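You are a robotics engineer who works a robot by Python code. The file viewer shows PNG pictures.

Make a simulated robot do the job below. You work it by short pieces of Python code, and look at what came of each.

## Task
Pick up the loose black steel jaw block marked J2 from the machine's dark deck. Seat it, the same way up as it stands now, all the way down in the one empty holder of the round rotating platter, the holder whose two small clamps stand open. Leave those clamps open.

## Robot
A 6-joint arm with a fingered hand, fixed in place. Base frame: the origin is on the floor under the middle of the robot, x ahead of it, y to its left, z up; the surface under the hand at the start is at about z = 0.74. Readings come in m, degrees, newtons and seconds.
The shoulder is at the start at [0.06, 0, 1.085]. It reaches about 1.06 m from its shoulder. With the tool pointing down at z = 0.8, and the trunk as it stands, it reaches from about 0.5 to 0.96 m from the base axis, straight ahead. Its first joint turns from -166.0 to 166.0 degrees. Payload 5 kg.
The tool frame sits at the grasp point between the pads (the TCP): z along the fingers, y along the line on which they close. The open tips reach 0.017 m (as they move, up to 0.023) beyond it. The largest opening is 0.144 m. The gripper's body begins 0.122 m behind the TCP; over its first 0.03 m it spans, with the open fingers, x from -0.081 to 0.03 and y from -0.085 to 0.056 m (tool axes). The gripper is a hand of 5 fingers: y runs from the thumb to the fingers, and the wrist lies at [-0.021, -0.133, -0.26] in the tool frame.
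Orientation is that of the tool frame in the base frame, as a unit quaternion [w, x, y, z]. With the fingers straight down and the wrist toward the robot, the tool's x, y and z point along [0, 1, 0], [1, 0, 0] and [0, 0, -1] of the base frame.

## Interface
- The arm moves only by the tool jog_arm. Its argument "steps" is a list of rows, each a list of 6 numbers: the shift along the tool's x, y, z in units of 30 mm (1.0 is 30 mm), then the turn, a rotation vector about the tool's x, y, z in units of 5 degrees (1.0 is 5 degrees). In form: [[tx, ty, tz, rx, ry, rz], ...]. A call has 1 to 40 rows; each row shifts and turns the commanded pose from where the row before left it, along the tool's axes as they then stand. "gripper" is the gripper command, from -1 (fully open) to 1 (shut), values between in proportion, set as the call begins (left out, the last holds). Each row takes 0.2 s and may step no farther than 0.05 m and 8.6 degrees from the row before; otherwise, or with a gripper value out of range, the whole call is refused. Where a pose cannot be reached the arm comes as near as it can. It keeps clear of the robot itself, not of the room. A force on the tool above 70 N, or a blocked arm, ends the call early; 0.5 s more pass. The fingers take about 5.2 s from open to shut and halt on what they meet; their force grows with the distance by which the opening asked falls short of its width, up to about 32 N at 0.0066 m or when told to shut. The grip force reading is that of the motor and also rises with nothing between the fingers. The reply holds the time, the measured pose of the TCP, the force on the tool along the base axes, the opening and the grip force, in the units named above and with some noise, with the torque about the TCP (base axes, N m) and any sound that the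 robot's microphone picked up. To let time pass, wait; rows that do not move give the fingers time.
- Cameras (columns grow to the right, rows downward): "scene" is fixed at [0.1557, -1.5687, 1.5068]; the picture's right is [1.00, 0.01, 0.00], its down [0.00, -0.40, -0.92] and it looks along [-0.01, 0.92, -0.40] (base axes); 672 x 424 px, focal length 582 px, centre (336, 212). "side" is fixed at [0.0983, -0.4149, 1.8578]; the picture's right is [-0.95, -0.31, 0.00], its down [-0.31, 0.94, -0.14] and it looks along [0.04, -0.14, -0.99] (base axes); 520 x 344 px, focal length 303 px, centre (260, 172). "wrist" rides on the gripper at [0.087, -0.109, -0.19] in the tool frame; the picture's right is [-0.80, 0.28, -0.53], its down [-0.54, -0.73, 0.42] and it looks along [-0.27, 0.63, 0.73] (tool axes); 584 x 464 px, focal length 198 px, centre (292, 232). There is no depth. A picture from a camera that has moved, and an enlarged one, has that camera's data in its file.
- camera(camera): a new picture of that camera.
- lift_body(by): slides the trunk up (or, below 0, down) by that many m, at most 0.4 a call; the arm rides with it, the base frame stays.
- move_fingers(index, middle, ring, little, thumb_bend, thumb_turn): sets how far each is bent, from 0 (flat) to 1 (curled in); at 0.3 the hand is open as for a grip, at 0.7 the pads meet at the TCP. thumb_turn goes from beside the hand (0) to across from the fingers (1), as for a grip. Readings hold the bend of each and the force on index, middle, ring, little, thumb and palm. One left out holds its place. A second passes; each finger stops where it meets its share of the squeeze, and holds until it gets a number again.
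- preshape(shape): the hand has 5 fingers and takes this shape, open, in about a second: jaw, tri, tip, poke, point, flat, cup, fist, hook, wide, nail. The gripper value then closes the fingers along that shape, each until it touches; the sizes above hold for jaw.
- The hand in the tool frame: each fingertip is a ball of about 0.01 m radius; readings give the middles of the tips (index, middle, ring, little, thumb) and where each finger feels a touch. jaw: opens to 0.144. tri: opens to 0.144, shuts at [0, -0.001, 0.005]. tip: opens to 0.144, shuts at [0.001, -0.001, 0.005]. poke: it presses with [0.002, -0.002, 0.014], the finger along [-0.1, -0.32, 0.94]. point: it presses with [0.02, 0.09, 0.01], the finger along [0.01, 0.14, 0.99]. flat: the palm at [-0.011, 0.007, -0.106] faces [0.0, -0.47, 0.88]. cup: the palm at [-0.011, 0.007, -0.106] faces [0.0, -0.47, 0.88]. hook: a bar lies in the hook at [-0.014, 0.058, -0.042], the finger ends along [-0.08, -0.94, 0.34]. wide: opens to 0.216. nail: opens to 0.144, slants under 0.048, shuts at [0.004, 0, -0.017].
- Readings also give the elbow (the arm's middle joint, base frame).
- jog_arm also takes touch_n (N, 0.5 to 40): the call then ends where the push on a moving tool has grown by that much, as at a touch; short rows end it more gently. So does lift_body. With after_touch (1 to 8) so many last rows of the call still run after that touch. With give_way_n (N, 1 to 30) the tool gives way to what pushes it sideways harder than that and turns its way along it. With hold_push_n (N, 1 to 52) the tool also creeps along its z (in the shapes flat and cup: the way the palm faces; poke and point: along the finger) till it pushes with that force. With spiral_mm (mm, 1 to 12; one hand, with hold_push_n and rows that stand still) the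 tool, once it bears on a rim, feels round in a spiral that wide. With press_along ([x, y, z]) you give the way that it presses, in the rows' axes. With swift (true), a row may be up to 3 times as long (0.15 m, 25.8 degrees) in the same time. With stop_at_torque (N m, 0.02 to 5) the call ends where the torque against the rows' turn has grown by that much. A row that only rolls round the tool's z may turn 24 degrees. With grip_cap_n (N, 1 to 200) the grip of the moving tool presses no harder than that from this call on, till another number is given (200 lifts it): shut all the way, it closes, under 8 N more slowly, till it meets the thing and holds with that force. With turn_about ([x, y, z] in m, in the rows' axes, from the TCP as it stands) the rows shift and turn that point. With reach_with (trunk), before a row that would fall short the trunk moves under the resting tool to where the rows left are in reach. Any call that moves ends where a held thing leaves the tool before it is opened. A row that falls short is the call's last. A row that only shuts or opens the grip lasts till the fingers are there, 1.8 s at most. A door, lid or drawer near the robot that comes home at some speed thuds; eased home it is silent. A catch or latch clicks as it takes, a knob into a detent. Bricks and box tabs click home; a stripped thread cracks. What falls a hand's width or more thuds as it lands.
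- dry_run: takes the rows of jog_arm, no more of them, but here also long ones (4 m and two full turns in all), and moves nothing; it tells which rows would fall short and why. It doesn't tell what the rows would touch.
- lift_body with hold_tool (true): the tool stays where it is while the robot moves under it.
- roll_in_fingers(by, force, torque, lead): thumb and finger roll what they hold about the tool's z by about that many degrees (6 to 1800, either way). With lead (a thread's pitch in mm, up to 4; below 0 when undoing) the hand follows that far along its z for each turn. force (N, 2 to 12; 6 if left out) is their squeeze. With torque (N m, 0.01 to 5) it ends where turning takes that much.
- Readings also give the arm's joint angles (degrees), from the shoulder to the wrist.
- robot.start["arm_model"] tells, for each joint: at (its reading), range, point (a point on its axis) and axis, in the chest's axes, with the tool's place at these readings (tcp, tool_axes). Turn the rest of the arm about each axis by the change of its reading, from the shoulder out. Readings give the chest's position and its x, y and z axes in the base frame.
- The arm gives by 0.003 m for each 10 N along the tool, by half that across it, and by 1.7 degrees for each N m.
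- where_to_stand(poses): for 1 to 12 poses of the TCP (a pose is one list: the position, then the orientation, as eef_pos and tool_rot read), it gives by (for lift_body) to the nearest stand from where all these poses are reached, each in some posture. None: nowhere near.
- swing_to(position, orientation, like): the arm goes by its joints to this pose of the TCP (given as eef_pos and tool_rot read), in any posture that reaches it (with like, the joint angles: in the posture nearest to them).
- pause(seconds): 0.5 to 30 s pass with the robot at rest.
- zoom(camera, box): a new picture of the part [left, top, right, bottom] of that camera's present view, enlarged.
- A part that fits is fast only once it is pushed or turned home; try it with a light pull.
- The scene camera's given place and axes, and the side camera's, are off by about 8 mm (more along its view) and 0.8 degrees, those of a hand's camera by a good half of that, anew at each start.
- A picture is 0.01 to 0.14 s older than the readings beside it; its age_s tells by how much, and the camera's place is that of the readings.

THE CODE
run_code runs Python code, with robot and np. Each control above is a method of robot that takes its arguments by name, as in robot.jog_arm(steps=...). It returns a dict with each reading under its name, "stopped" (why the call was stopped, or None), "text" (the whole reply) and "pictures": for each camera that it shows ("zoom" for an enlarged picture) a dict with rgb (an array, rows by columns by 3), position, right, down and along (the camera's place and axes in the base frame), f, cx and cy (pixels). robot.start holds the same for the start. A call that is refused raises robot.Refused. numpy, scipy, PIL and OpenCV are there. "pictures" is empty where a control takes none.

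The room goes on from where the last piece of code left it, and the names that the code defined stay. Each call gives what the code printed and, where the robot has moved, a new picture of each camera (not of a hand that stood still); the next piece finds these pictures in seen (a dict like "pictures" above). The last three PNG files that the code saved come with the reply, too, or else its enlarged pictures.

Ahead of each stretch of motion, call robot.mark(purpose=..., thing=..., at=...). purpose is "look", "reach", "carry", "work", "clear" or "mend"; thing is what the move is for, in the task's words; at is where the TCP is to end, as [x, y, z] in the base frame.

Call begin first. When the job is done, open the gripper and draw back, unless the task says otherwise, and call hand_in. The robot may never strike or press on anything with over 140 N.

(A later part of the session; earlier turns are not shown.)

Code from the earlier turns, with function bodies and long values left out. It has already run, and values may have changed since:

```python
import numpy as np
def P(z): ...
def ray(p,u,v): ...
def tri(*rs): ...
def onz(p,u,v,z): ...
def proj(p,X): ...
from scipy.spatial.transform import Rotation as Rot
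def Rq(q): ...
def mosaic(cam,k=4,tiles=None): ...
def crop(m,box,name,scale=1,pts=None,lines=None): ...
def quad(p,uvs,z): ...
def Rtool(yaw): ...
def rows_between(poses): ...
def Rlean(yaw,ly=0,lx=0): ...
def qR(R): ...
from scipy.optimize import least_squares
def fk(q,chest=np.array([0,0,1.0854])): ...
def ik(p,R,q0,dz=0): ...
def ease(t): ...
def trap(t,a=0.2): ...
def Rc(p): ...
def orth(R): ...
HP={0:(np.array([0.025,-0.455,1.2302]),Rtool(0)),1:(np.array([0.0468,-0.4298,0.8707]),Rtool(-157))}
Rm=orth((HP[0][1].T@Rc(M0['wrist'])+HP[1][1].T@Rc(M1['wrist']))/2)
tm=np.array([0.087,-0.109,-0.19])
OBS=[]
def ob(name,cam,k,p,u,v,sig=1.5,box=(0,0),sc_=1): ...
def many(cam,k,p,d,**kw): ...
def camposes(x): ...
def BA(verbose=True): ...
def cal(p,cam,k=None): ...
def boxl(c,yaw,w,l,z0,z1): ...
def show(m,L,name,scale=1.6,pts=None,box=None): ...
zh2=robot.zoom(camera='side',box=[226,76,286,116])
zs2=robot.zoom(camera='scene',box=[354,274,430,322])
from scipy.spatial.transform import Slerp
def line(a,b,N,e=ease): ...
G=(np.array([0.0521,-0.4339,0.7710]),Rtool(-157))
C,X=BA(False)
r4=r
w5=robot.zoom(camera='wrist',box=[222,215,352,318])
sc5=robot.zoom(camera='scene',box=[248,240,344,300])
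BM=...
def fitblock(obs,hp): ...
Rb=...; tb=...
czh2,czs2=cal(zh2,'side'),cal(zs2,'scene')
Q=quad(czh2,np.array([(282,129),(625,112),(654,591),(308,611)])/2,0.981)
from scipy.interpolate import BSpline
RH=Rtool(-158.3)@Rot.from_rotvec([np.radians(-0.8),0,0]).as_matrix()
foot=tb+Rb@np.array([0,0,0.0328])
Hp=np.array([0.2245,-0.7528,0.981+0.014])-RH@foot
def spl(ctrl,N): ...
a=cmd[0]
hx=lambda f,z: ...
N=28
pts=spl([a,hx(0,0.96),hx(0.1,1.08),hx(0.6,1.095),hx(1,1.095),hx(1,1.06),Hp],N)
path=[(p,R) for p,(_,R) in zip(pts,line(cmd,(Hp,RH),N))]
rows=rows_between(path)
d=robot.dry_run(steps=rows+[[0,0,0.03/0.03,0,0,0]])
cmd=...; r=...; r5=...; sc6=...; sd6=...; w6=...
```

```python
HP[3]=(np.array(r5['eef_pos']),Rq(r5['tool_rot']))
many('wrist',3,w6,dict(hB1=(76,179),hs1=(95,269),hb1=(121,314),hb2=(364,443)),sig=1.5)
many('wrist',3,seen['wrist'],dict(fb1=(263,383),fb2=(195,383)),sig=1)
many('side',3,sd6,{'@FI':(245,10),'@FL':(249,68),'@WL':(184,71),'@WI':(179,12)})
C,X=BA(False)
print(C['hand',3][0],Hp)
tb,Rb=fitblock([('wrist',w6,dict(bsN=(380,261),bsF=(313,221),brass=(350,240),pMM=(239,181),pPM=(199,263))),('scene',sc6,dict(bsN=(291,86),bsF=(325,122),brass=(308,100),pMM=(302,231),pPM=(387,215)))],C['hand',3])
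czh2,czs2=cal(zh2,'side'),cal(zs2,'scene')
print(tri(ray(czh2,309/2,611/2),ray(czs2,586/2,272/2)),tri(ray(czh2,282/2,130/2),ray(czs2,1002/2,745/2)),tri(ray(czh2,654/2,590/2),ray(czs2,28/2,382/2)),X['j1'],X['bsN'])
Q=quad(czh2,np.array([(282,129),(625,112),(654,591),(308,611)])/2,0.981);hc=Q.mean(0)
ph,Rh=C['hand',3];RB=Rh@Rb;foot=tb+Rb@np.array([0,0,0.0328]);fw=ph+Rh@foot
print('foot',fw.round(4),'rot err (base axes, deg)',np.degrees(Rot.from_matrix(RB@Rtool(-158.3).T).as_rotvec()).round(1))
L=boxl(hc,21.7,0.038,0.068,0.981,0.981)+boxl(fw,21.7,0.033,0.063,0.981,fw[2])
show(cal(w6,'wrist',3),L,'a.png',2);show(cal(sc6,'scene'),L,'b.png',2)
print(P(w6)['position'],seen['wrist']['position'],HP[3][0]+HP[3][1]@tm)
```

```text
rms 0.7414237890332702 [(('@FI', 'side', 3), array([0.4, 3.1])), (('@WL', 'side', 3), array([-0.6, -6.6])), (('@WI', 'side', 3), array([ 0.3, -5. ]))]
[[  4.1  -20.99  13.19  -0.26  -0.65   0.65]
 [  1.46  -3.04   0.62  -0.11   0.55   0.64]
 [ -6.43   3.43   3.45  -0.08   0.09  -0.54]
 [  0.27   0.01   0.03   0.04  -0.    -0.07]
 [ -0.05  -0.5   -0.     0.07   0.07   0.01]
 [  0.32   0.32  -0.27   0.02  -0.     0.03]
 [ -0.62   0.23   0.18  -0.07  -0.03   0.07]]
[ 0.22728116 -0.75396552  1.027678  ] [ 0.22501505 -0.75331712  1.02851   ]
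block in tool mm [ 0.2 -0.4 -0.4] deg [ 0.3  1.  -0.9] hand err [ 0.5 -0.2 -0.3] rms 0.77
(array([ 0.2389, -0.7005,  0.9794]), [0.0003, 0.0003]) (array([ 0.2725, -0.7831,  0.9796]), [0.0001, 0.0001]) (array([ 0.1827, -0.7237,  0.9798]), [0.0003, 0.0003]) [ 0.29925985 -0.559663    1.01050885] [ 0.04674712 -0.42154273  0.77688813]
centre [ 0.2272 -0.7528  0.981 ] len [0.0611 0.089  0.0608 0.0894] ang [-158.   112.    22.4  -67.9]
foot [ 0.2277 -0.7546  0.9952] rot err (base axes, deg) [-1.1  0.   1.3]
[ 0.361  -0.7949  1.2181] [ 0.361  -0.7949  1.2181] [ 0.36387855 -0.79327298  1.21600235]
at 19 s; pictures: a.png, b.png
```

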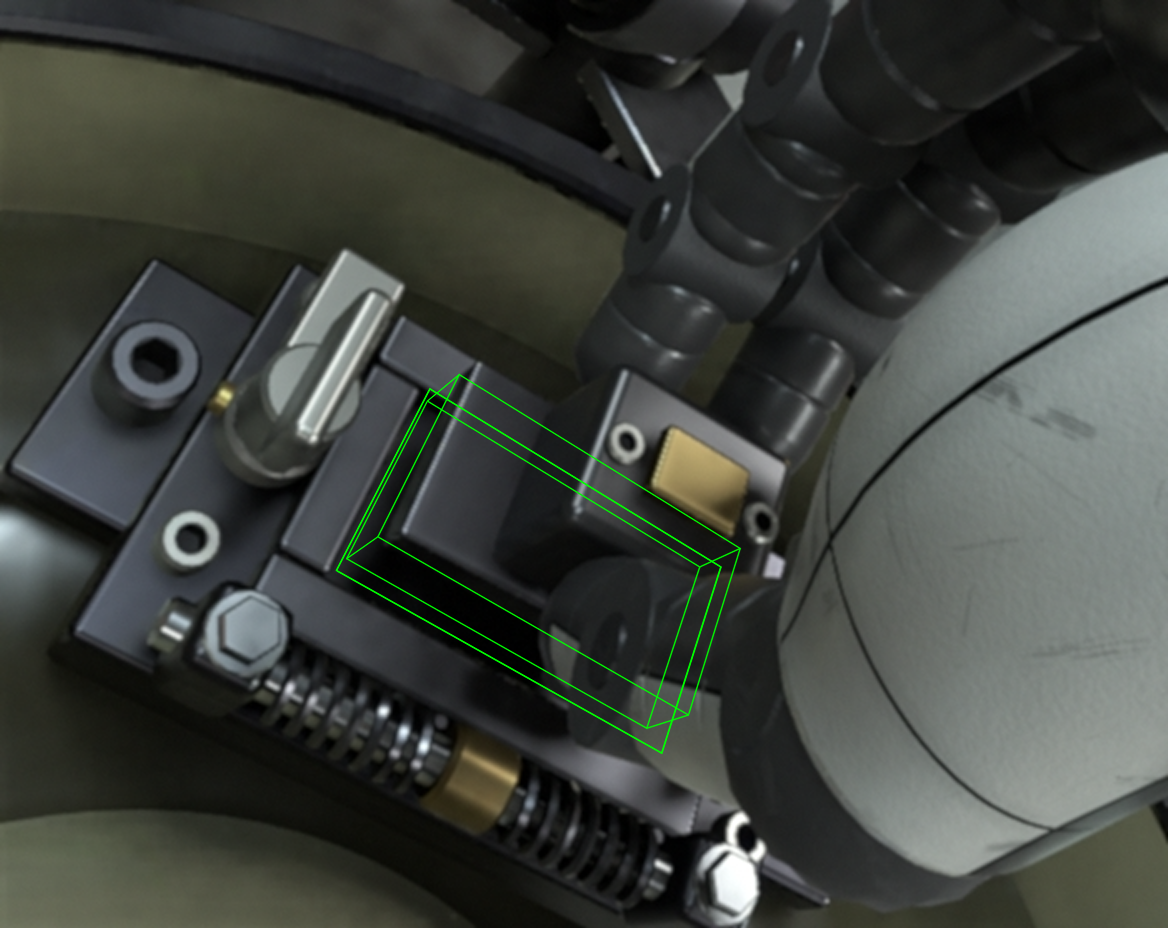

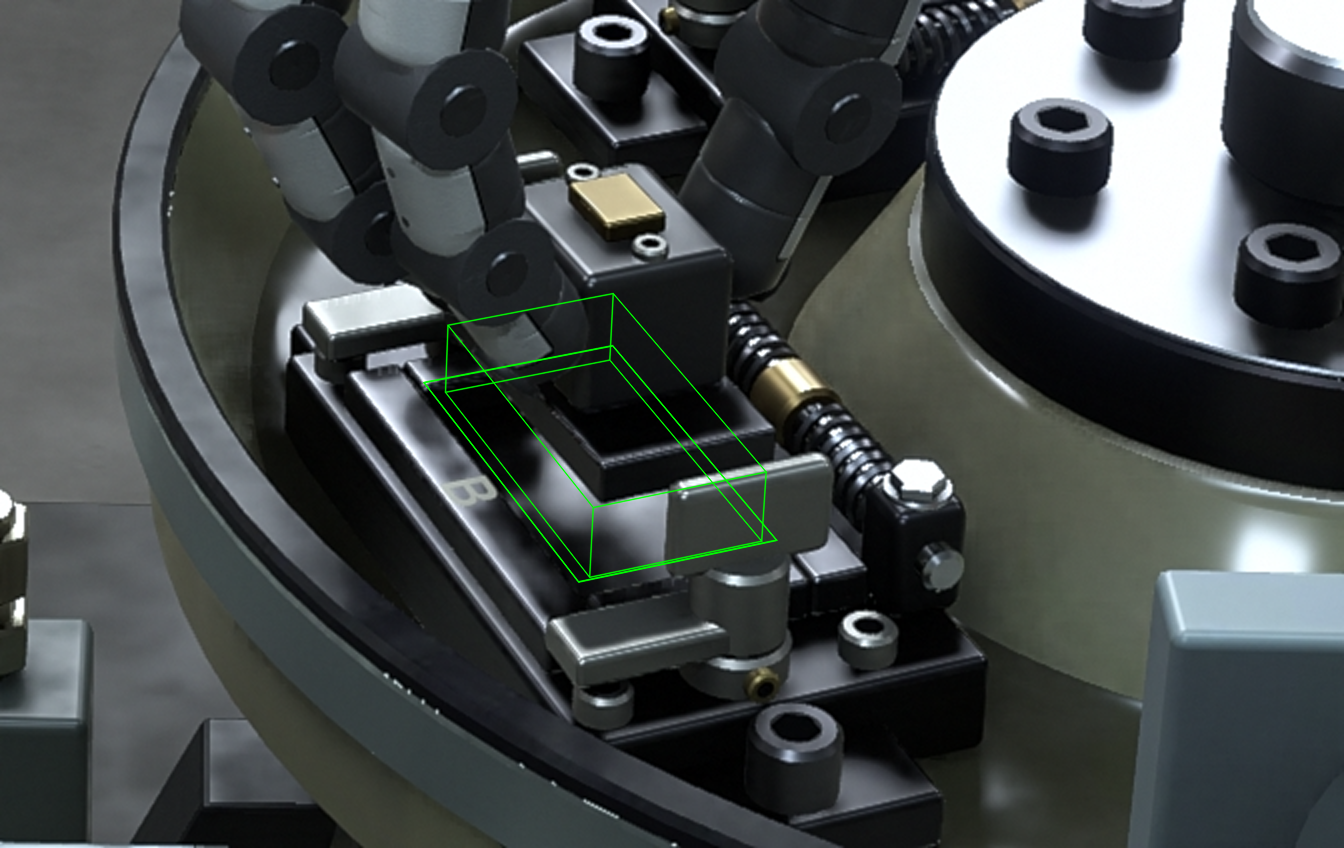

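```python
OBS[:]=[o for o in OBS if o[2]!=3]
cw=robot.camera(camera='wrist');print(cw['text'])
ws=[P(robot.zoom(camera='wrist',box=[200,205,350,335])) for _ in range(2)]
for p in ws+[cw['pictures']['wrist'],P(w6)]:
    Rh=orth(Rc(p))@Rm.T;print(p['position'],(p['position']-Rh@tm).round(4),np.degrees(Rot.from_matrix(RH.T@Rh).as_rotvec()).round(2))
w7=robot.zoom(camera='wrist',box=[190,225,335,345])
sc7=robot.zoom(camera='scene',box=[345,264,445,327])
sd7=robot.zoom(camera='side',box=[213,52,303,122])
for z,n in((w7,'a.png'),(sc7,'b.png'),(sd7,'c.png')): show(P(z),[],n,2)
```

```text
taken
[ 0.361  -0.7949  1.2181] [ 0.2254 -0.7557  1.0294] [ 0.22 -0.09 -0.39]
[ 0.361  -0.7949  1.2181] [ 0.2254 -0.7557  1.0294] [ 0.22 -0.09 -0.39]
[ 0.361  -0.7949  1.2181] [ 0.2254 -0.7557  1.0294] [ 0.22 -0.09 -0.39]
[ 0.361  -0.7949  1.2181] [ 0.2254 -0.7557  1.0294] [ 0.22 -0.09 -0.39]
at 19 s; pictures: a.png, b.png, c.png
```

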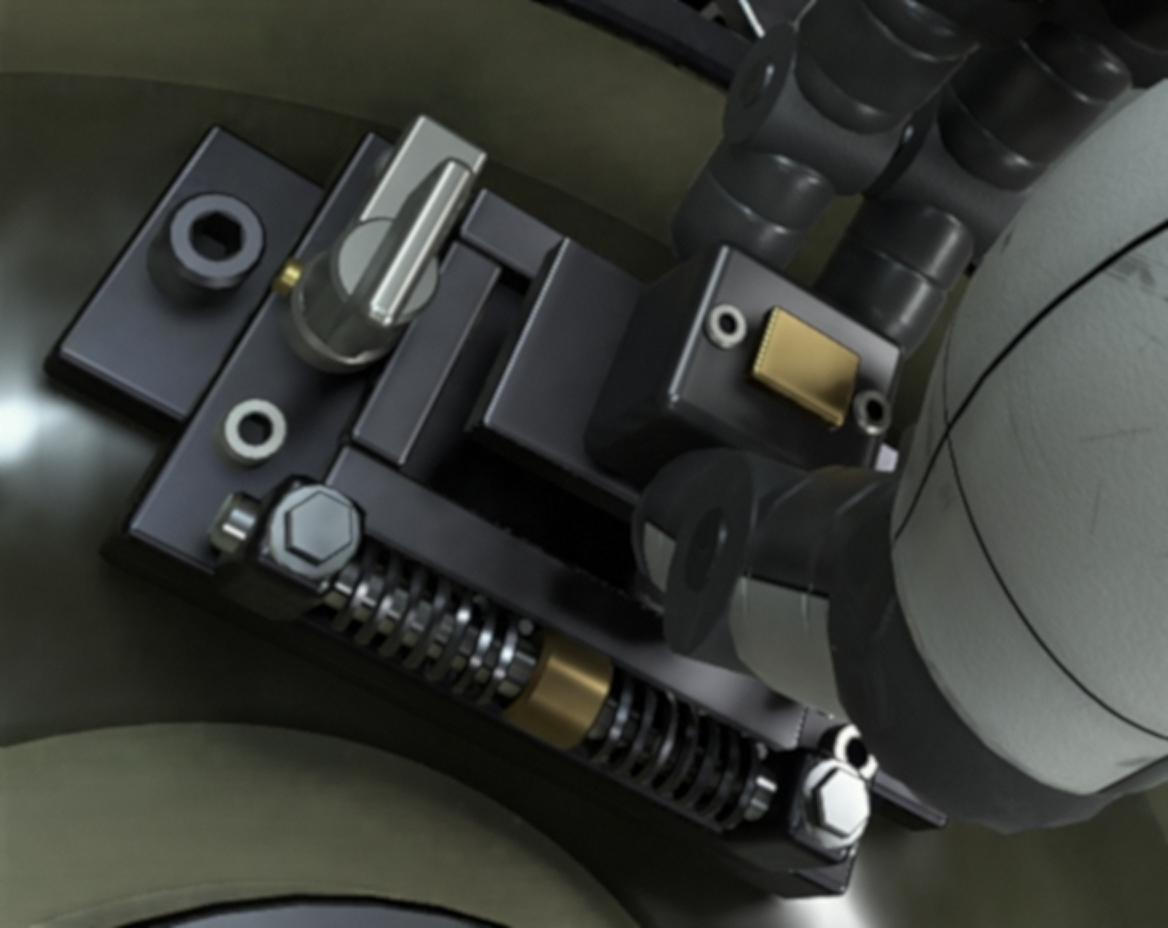

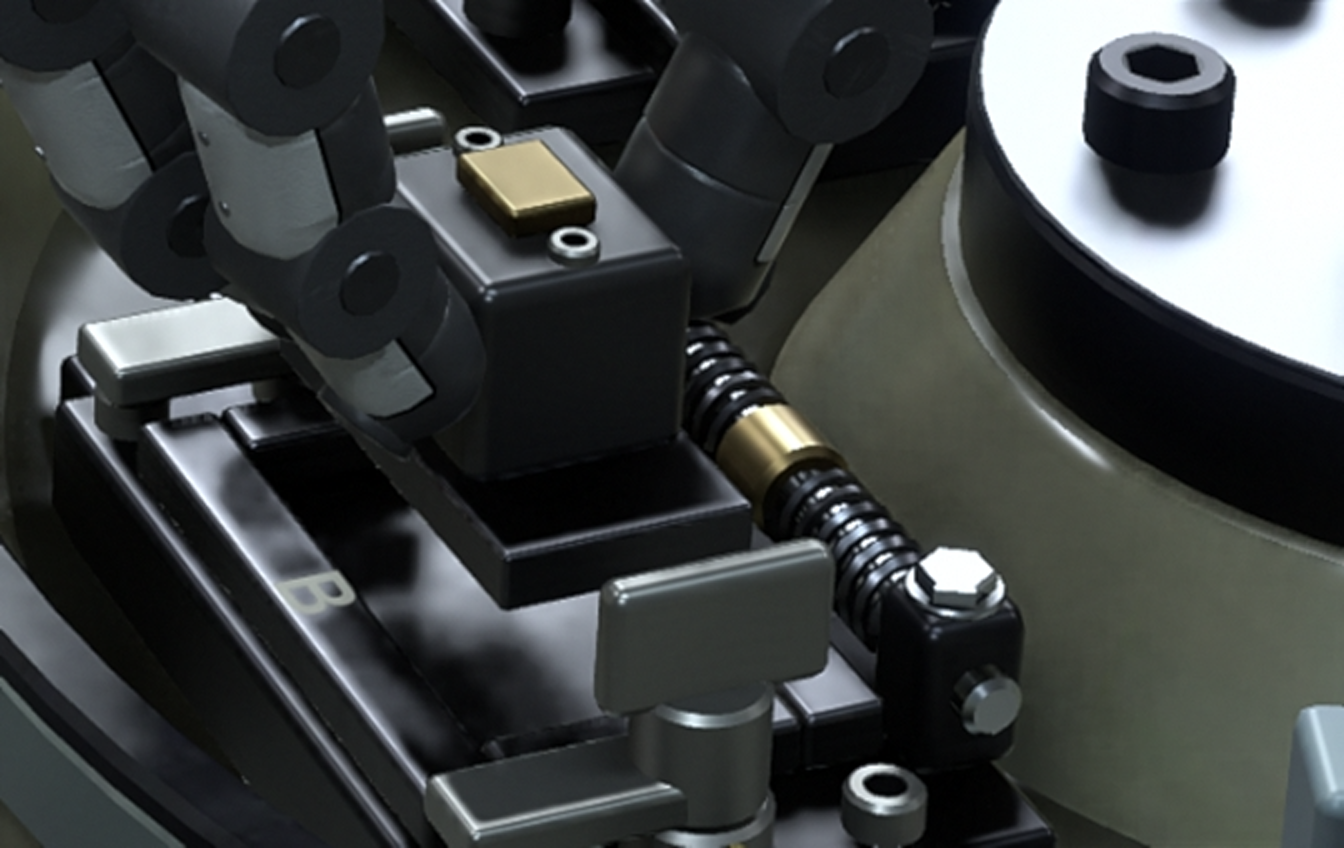

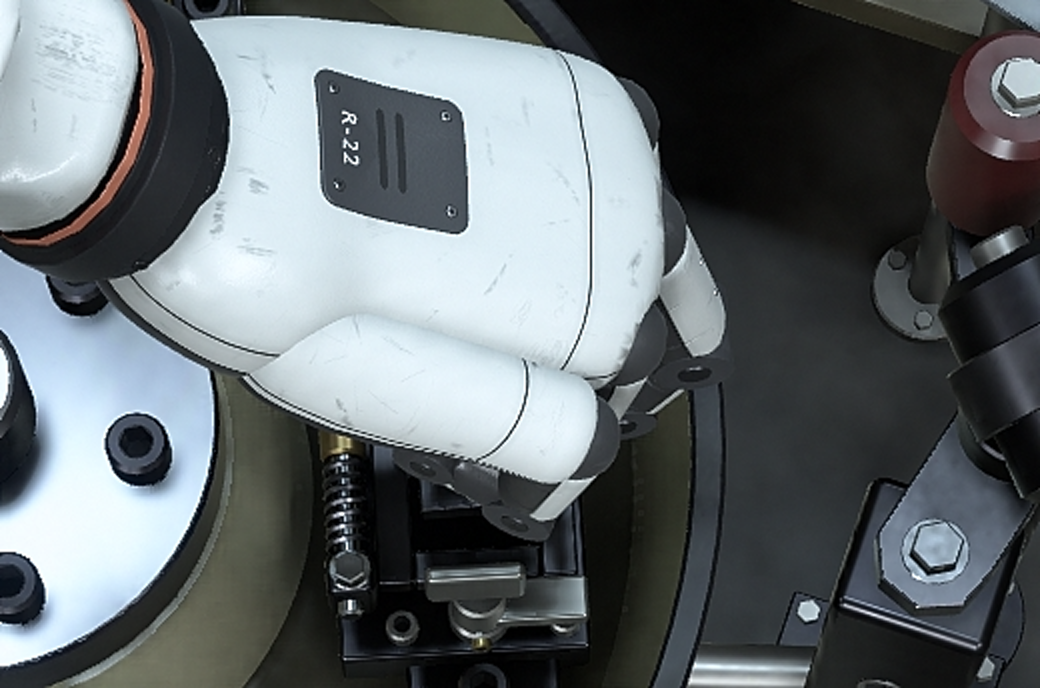

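```python
import inspect
Rh=orth(Rc(w7))@Rm.T
HP[3]=(np.array([0.2262,-0.7548,1.0285]),Slerp([0,1],Rot.from_matrix([Rh,Rq(r5['tool_rot'])]))(0.5).as_matrix())
many('wrist',3,w7,dict(hB1=(216,236),hs1=(254,430),hb1=(318,525),hb2=(841,805),f1=(343,443),f2=(484,188)),sig=3,sc_=2)
many('wrist',3,cw['pictures']['wrist'],dict(fb1=(263,383),fb2=(195,383)),sig=1.2)
many('side',3,sd7,{'@FI':(445,116),'@FL':(451,211),'@WL':(338,185),'@WI':(333,88)},sig=2,sc_=2)
BO=[('wrist',w7,{k:(u/2,v/2) for k,(u,v) in dict(bsN=(873,409),bsF=(727,324),brass=(807,364),pMM=(565,237),pPM=(483,421)).items()}),('scene',sc7,{k:(u/2,v/2) for k,(u,v) in dict(bsN=(478,137),bsF=(574,238),brass=(527,174),pMM=(504,551),pPM=(751,501)).items()})]
for cam,p,d in BO: many(cam,3,p,{'@3'+k:v for k,v in d.items()})
C,X=BA(False)
print(C['hand',3][0],Hp)
tb,Rb=fitblock(BO,C['hand',3])
czh2,czs2=cal(zh2,'side'),cal(zs2,'scene')
fr=[tri(ray(czh2,309/2,611/2),ray(czs2,586/2,272/2)),tri(ray(czh2,282/2,130/2),ray(czs2,1002/2,745/2)),tri(ray(czh2,654/2,590/2),ray(czs2,28/2,382/2))];print(fr,X['j1'],X['@3bsN'],X['@3bsF'])
zt=np.mean([f[0][2] for f in fr])
Q=quad(czh2,np.array([(282,129),(625,112),(654,591),(308,611)])/2,zt);hc=Q.mean(0)
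ph,Rh=C['hand',3];RB=Rh@Rb;foot=tb+Rb@np.array([0,0,0.0328]);fw=ph+Rh@foot
print('foot',fw.round(4),'to pocket, tool axes mm',(Rh.T@(hc-fw)*1000).round(1),'rot err (tool axes, deg)',np.degrees(Rot.from_matrix(Rtool(-158.2).T@RB).as_rotvec()).round(1))
L=boxl(hc,21.8,0.038,0.068,zt,zt)+boxl(fw,21.8,0.033,0.063,zt,fw[2])
show(cal(w7,'wrist',3),L,'a.png',2);show(cal(sc7,'scene'),L,'b.png',2)
```

```text
code20:64: RuntimeWarning: invalid value encountered in sqrt
  res=r.fun[:2*len(OBS)].reshape(-1,2);cov=np.linalg.inv(r.jac.T@r.jac);sd_=np.sqrt(np.diag(cov))
rms 0.3509301410633691 []
[[ -2.08 -18.88  13.21  -0.3   -0.72   0.38]
 [  0.69  -2.54  -1.88  -0.16   0.5    0.39]
 [ -6.11   3.83   4.25  -0.14   0.09  -0.3 ]
 [  0.13  -0.08  -0.09   0.04   0.01  -0.07]
 [ -0.04  -0.29  -0.1   -0.03   0.03   0.03]
 [  0.15   0.3   -0.11   0.02  -0.     0.03]
 [ -0.24   0.16   0.26   0.03   0.01   0.02]]
[ 0.22595757 -0.75464479  1.02876316] [ 0.22501505 -0.75331712  1.02851   ]
block in tool mm [ 0.  -0.2 -0.1] deg [-0.   0.4 -1.2] hand err [ 0.1  0.2 -0.1] rms 0.8
[(array([ 0.2373, -0.7006,  0.9799]), [0.0003, 0.0003]), (array([ 0.2705, -0.7831,  0.9801]), [0.0001, 0.0001]), (array([ 0.1811, -0.7235,  0.9801]), [0.0002, 0.0002])] [ 0.29813562 -0.56039532  1.01089762] [-0.01282948  0.00005886 -0.00610098] [ 0.01301629 -0.00055294 -0.00602074]
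centre [ 0.2256 -0.7533  0.98  ] len [0.0609 0.0888 0.0607 0.0892] ang [-158.2  111.7   22.2  -68.1]
foot [ 0.2259 -0.7549  0.9961] to pocket, tool axes mm [-1.6 -0.5 16.1] rot err (tool axes, deg) [-0.7  0.3 -1.5]
at 19 s; pictures: a.png, b.png
```

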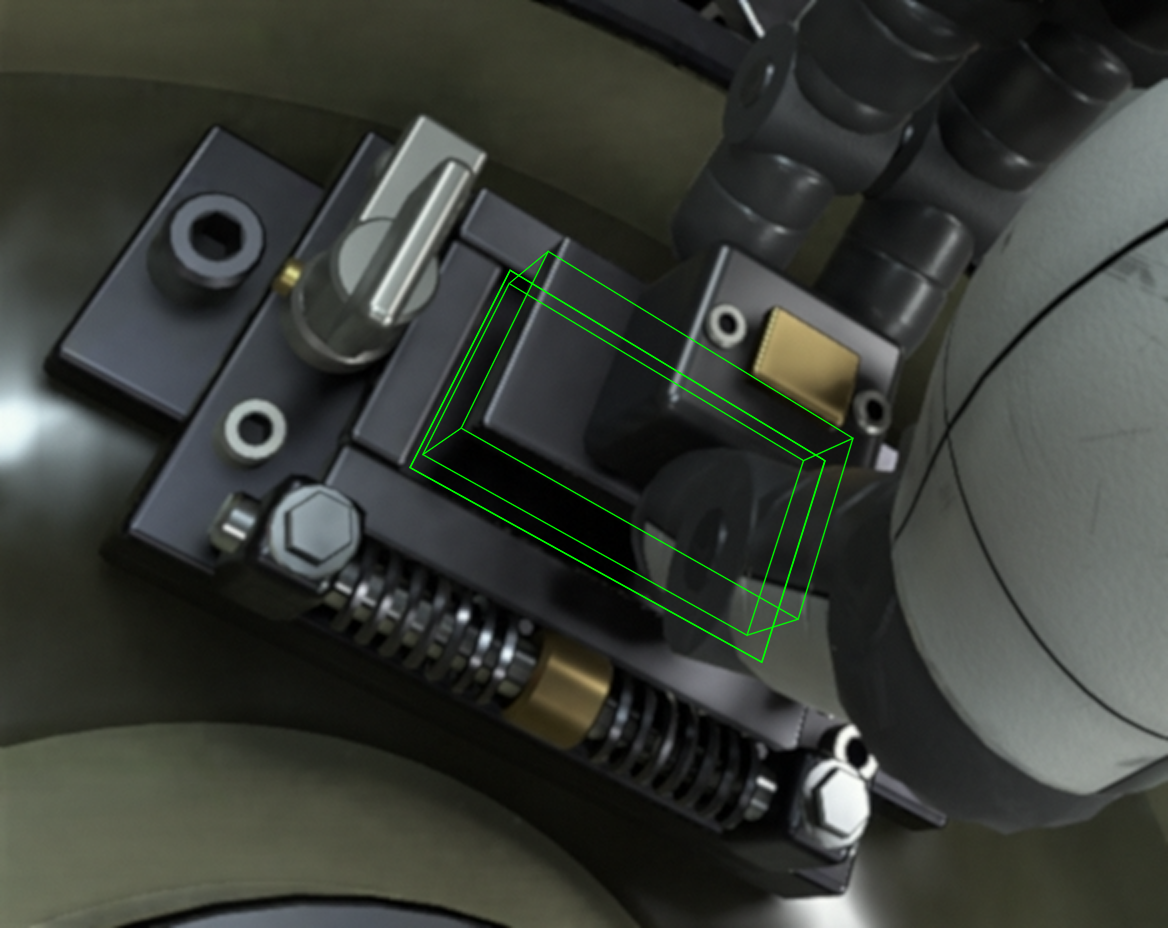

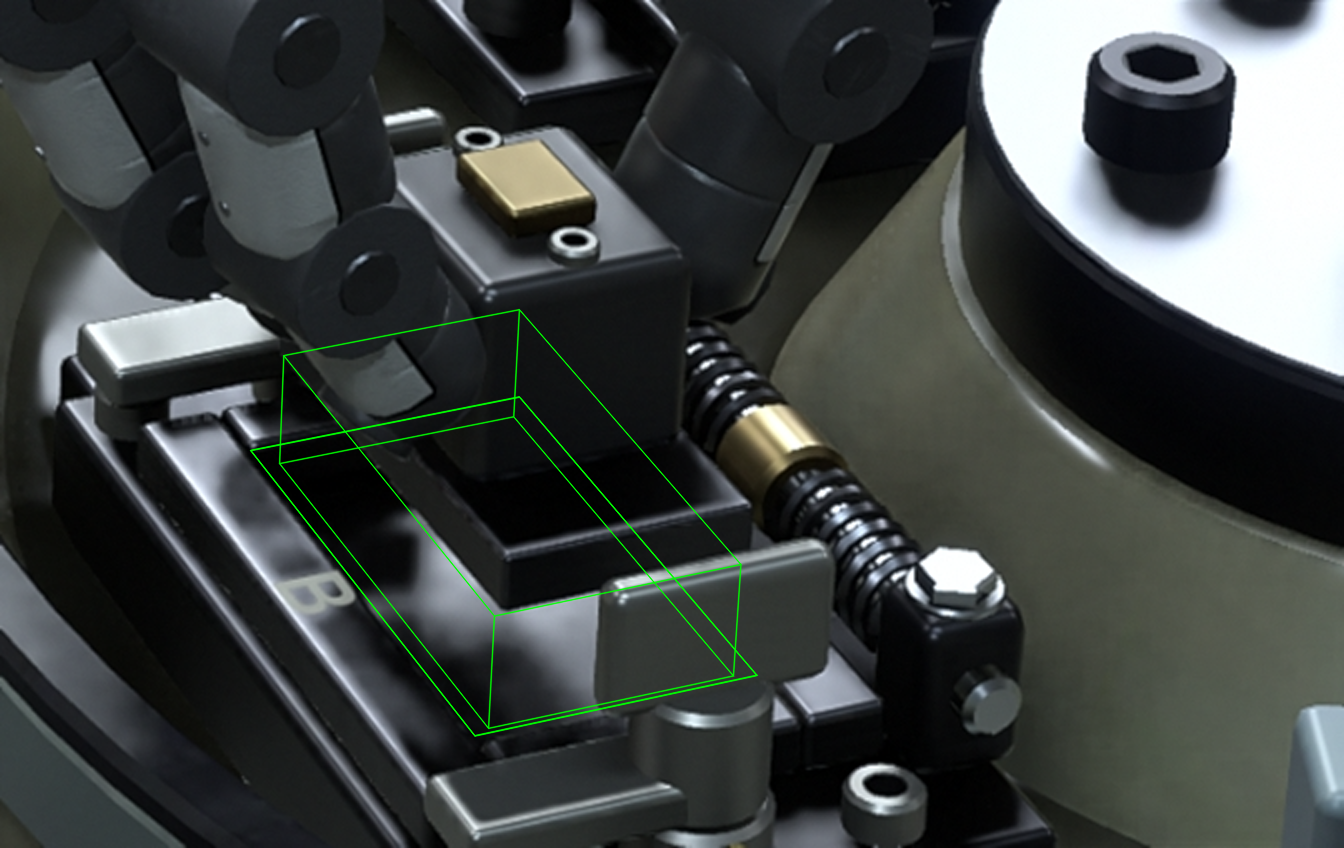

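```python
Rs=cmd[1]@Rot.from_rotvec(np.radians([0.5,0,1.1])).as_matrix()
dxy=Rtool(-158.3)@np.array([-0.0012,0.0001,0])
dz=np.cumsum([0,2,3,3.5,3.5,3,2,1.5,1.5,1.5,1.2,1.2,1.2,1.2,1.2,1.2])/1000
sl=Slerp([0,1],Rot.from_matrix([cmd[1],Rs]))
path=[(cmd[0]+dxy*min(1,i/3)-np.array([0,0,z]),sl(min(1,i/3)).as_matrix()) for i,z in enumerate(dz)]
robot.mark(purpose='carry',thing='jaw block J2',at=[0.2255,-0.7533,1.005])
r=robot.jog_arm(steps=rows_between(path),touch_n=8);r6=r;print(r['text'])
w8=robot.zoom(camera='wrist',box=[190,225,335,345])
sc8=robot.zoom(camera='scene',box=[345,264,445,327])
for z,n in((w8,'a.png'),(sc8,'b.png')): show(P(z),[],n,2)
```

```text
time_s: 23.2
eef_pos: [0.2257, -0.7534, 1.0048]
tool_rot: [0.0, 0.823, -0.569, 0.001]
force: [0.2, 0.0, -1.3]
wrist_torque: [0.0, -0.04, 0.0]
opening: 0.0247
gripper_force: 32.2
shape: tri
bend: [0.63, 0.64, 1.0, 1.0, 0.63, 1.0]
finger forces: [18.0, 12.0, 0.0, 0.0, 30.1, 0.0]
fingertips: [[0.0124, 0.0219, 0.0056], [-0.0134, 0.0214, 0.005], [-0.0347, -0.0061, -0.0931], [-0.053, -0.0069, -0.1003], [0.001, -0.0233, 0.0042]]
touch: [[0.0136, 0.0148, 0.0059], [-0.0129, 0.0156, 0.0051], -, -, [0.0009, -0.015, 0.0044]]
joint angles: [67.6, 61.3, 0.0, 39.4, -67.7, 99.0, 67.6]
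elbow: [0.1855, -0.3047, 1.3053]
joints allow a turn about the tool's z of: [0.0, -70.0]
trunk travel left (down, up): [-0.579, 0.011]
chest position: [-0.0001, -0.0031, 1.1701]
chest axes: [[1.0, 0.0, -0.0004], [0.0, 1.0, 0.0019], [0.0004, -0.0019, 1.0]]
stopped in row 15: the force on the tool changed by as much as was asked; the commanded pose now lies on the row's line, as far along as the tool got
at 23 s; pictures: scene, wrist, side, a.png, b.png
```

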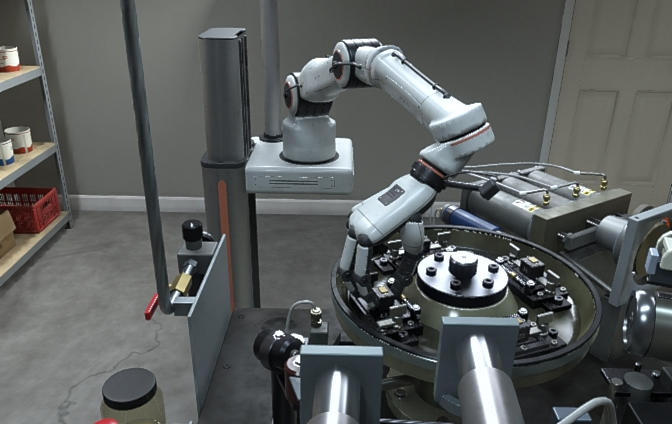

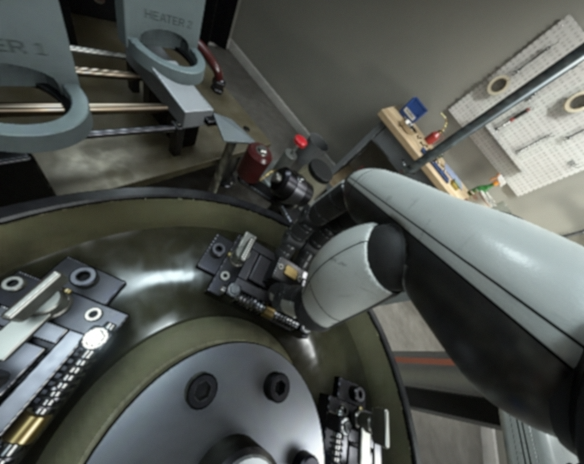

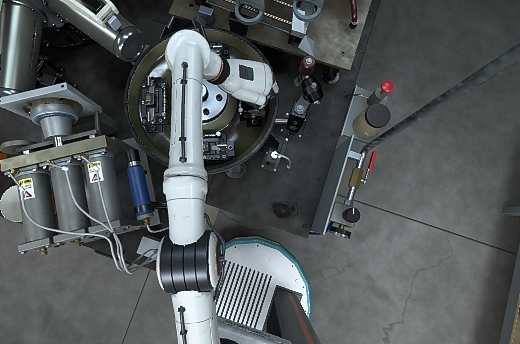

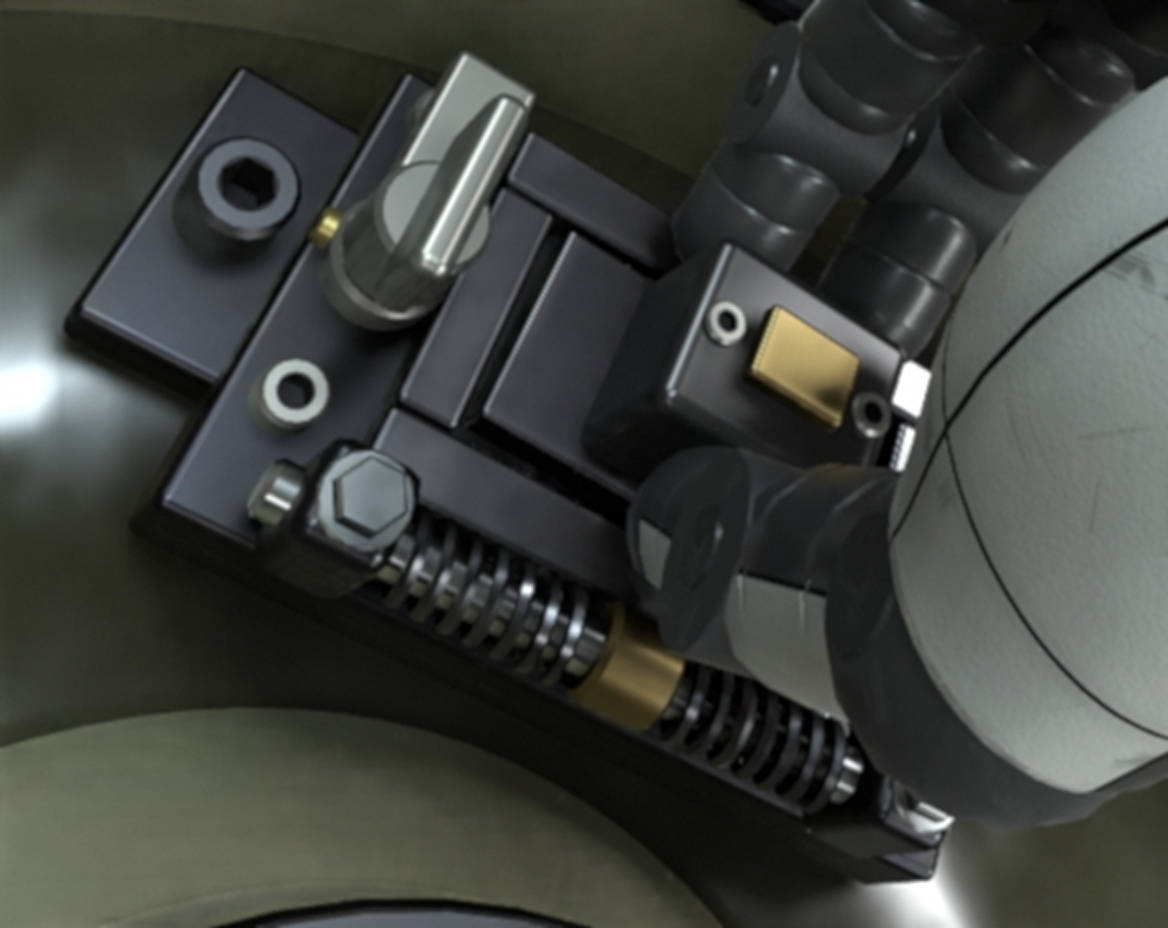

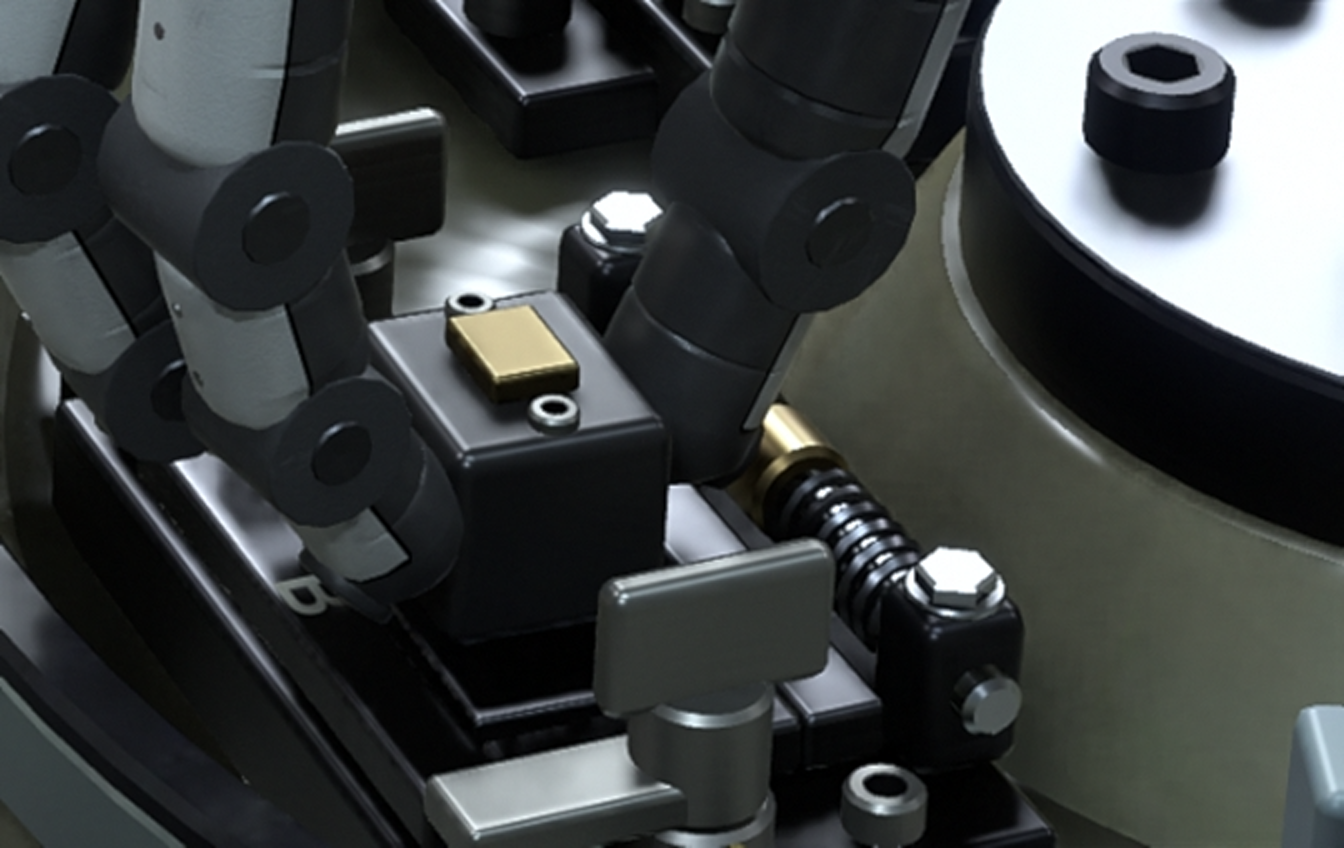

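```python
a=np.array(r6['eef_pos']);E=np.array([0.17,-0.62,1.15])
robot.mark(purpose='clear',thing='jaw block J2',at=E.tolist())
r=robot.jog_arm(steps=[[0]*6],gripper=0.5);print(r['text'])
if r['stopped'] is None and r['opening']>0.032 and max(r['finger forces'])<1.5:
    pts=spl([a,a+[0,0,0.05],a+[0,0,0.10],[0.2,-0.69,1.14],E],16)
    r=robot.jog_arm(steps=rows_between([(p,Rs) for p in pts]));print(r['text'])
    f1=robot.zoom(camera='scene',box=[340,262,452,352])
    f2=robot.zoom(camera='side',box=[213,68,293,128])
    f3=robot.zoom(camera='side',box=[120,20,290,180])
```

```text
time_s: 25.4
eef_pos: [0.2242, -0.7522, 1.0054]
tool_rot: [0.0, 0.822, -0.569, 0.001]
force: [-0.7, -0.5, 0.7]
mean force: [-0.33, -0.33, 0.23]
wrist_torque: [-0.01, -0.02, -0.01]
opening: 0.0373
gripper_force: 0.1
shape: tri
bend: [0.6, 0.61, 0.99, 1.0, 0.59, 1.0]
finger forces: [0.0, 0.1, 0.0, 0.1, 1.2, 0.0]
fingertips: [[0.0133, 0.0286, 0.0055], [-0.013, 0.0272, 0.0053], [-0.0347, -0.0078, -0.0875], [-0.0525, -0.0104, -0.0954], [0.0013, -0.0291, 0.0041]]
touch: [-, -, -, -, [0.0062, -0.0347, 0.015]]
joint angles: [67.6, 61.1, 0.0, 39.9, -67.7, 98.8, 67.9]
elbow: [0.1846, -0.3053, 1.3077]
joints allow a turn about the tool's z of: [0.0, -70.0]
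trunk travel left (down, up): [-0.579, 0.011]
chest position: [-0.0002, -0.003, 1.1702]
chest axes: [[1.0, 0.0, -0.0002], [0.0, 1.0, 0.0018], [0.0002, -0.0018, 1.0]]
time_s: 28.8
eef_pos: [0.17, -0.6191, 1.1513]
tool_rot: [0.0, 0.823, -0.569, 0.002]
force: [-0.2, -0.4, -0.5]
wrist_torque: [-0.03, 0.0, -0.02]
opening: 0.0365
gripper_force: 0.0
shape: tri
bend: [0.6, 0.6, 0.95, 0.96, 0.6, 1.0]
finger forces: [0.0, 0.0, 0.1, 0.1, 0.0, 0.0]
fingertips: [[0.0133, 0.0286, 0.0055], [-0.0119, 0.0276, 0.0055], [-0.0354, -0.0103, -0.0786], [-0.0519, -0.0113, -0.0878], [-0.0001, -0.0288, 0.0041]]
joint angles: [67.6, 25.3, 0.0, 78.7, -66.6, 95.5, 71.2]
elbow: [0.1325, -0.1704, 1.4727]
joints allow a turn about the tool's z of: [50.0, -190.0]
trunk travel left (down, up): [-0.579, 0.011]
chest position: [0.0001, -0.0014, 1.1702]
chest axes: [[1.0, 0.0, -0.0001], [0.0, 1.0, 0.0012], [0.0001, -0.0012, 1.0]]
at 29 s; pictures: scene, wrist, side, 198_zoom.png, 199_zoom.png, 200_zoom.png
```

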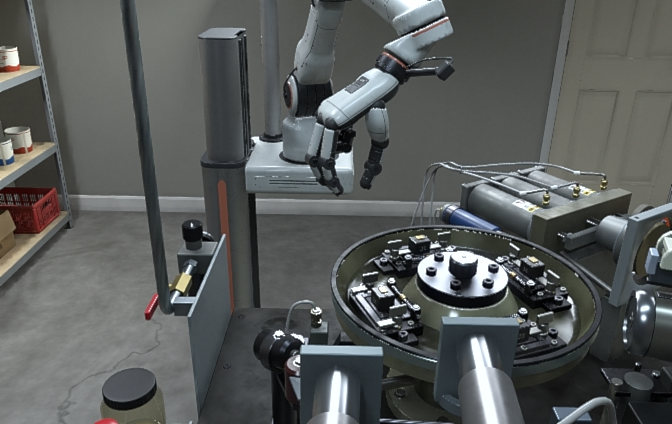

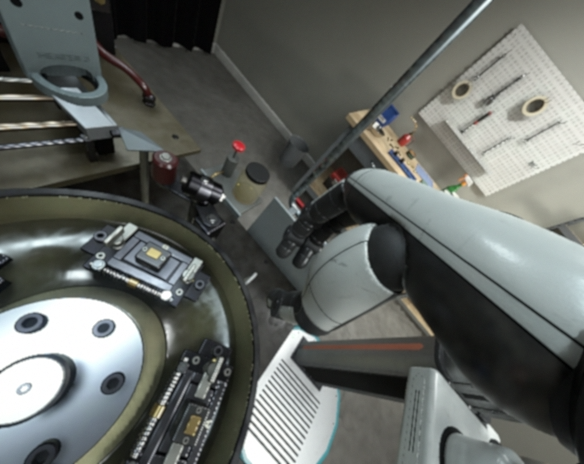

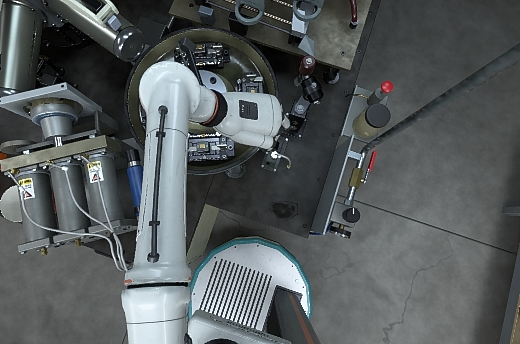

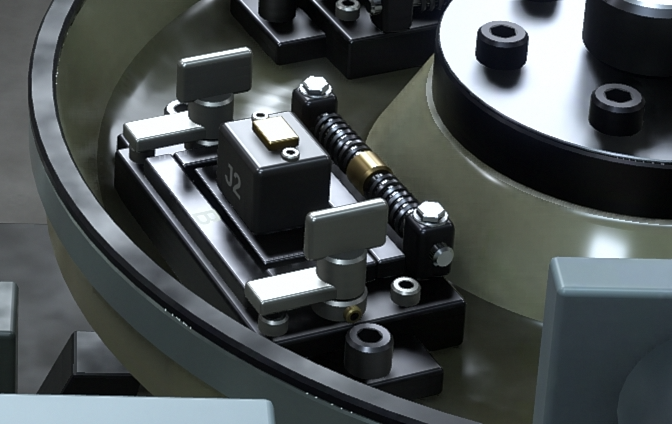

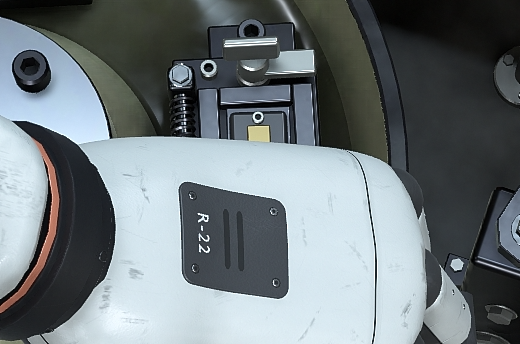

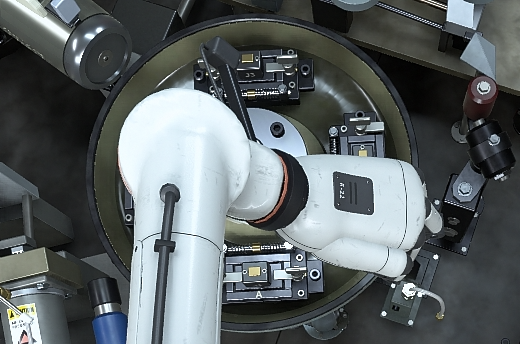

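```python
print('J2 screw',tri(ray(cal(f1,'scene'),290,153),ray(cal(f2,'side'),258,117)),'J1 screws',X['j1'].round(4),X['j2'].round(4))
f4=robot.zoom(camera='wrist',box=[80,205,220,316])
show(P(f4),[],'a.png',2)
```

```text
J2 screw (array([ 0.2303, -0.7663,  1.0101]), [0.0, 0.0]) J1 screws [ 0.2981 -0.5604  1.0109] [ 0.3224 -0.5508  1.0109]
at 29 s; pictures: a.png
```

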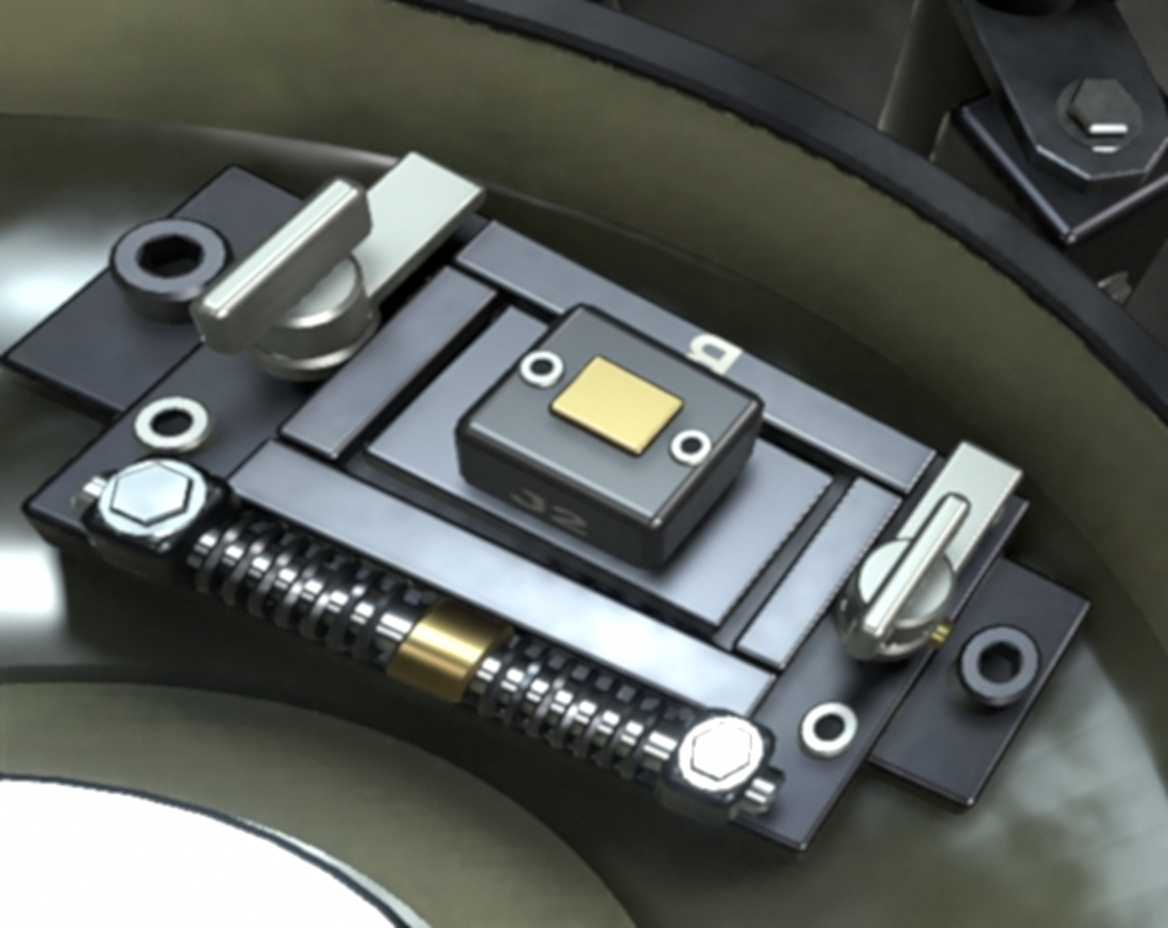

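Request:
hand_in()

```text
Handed in.
```

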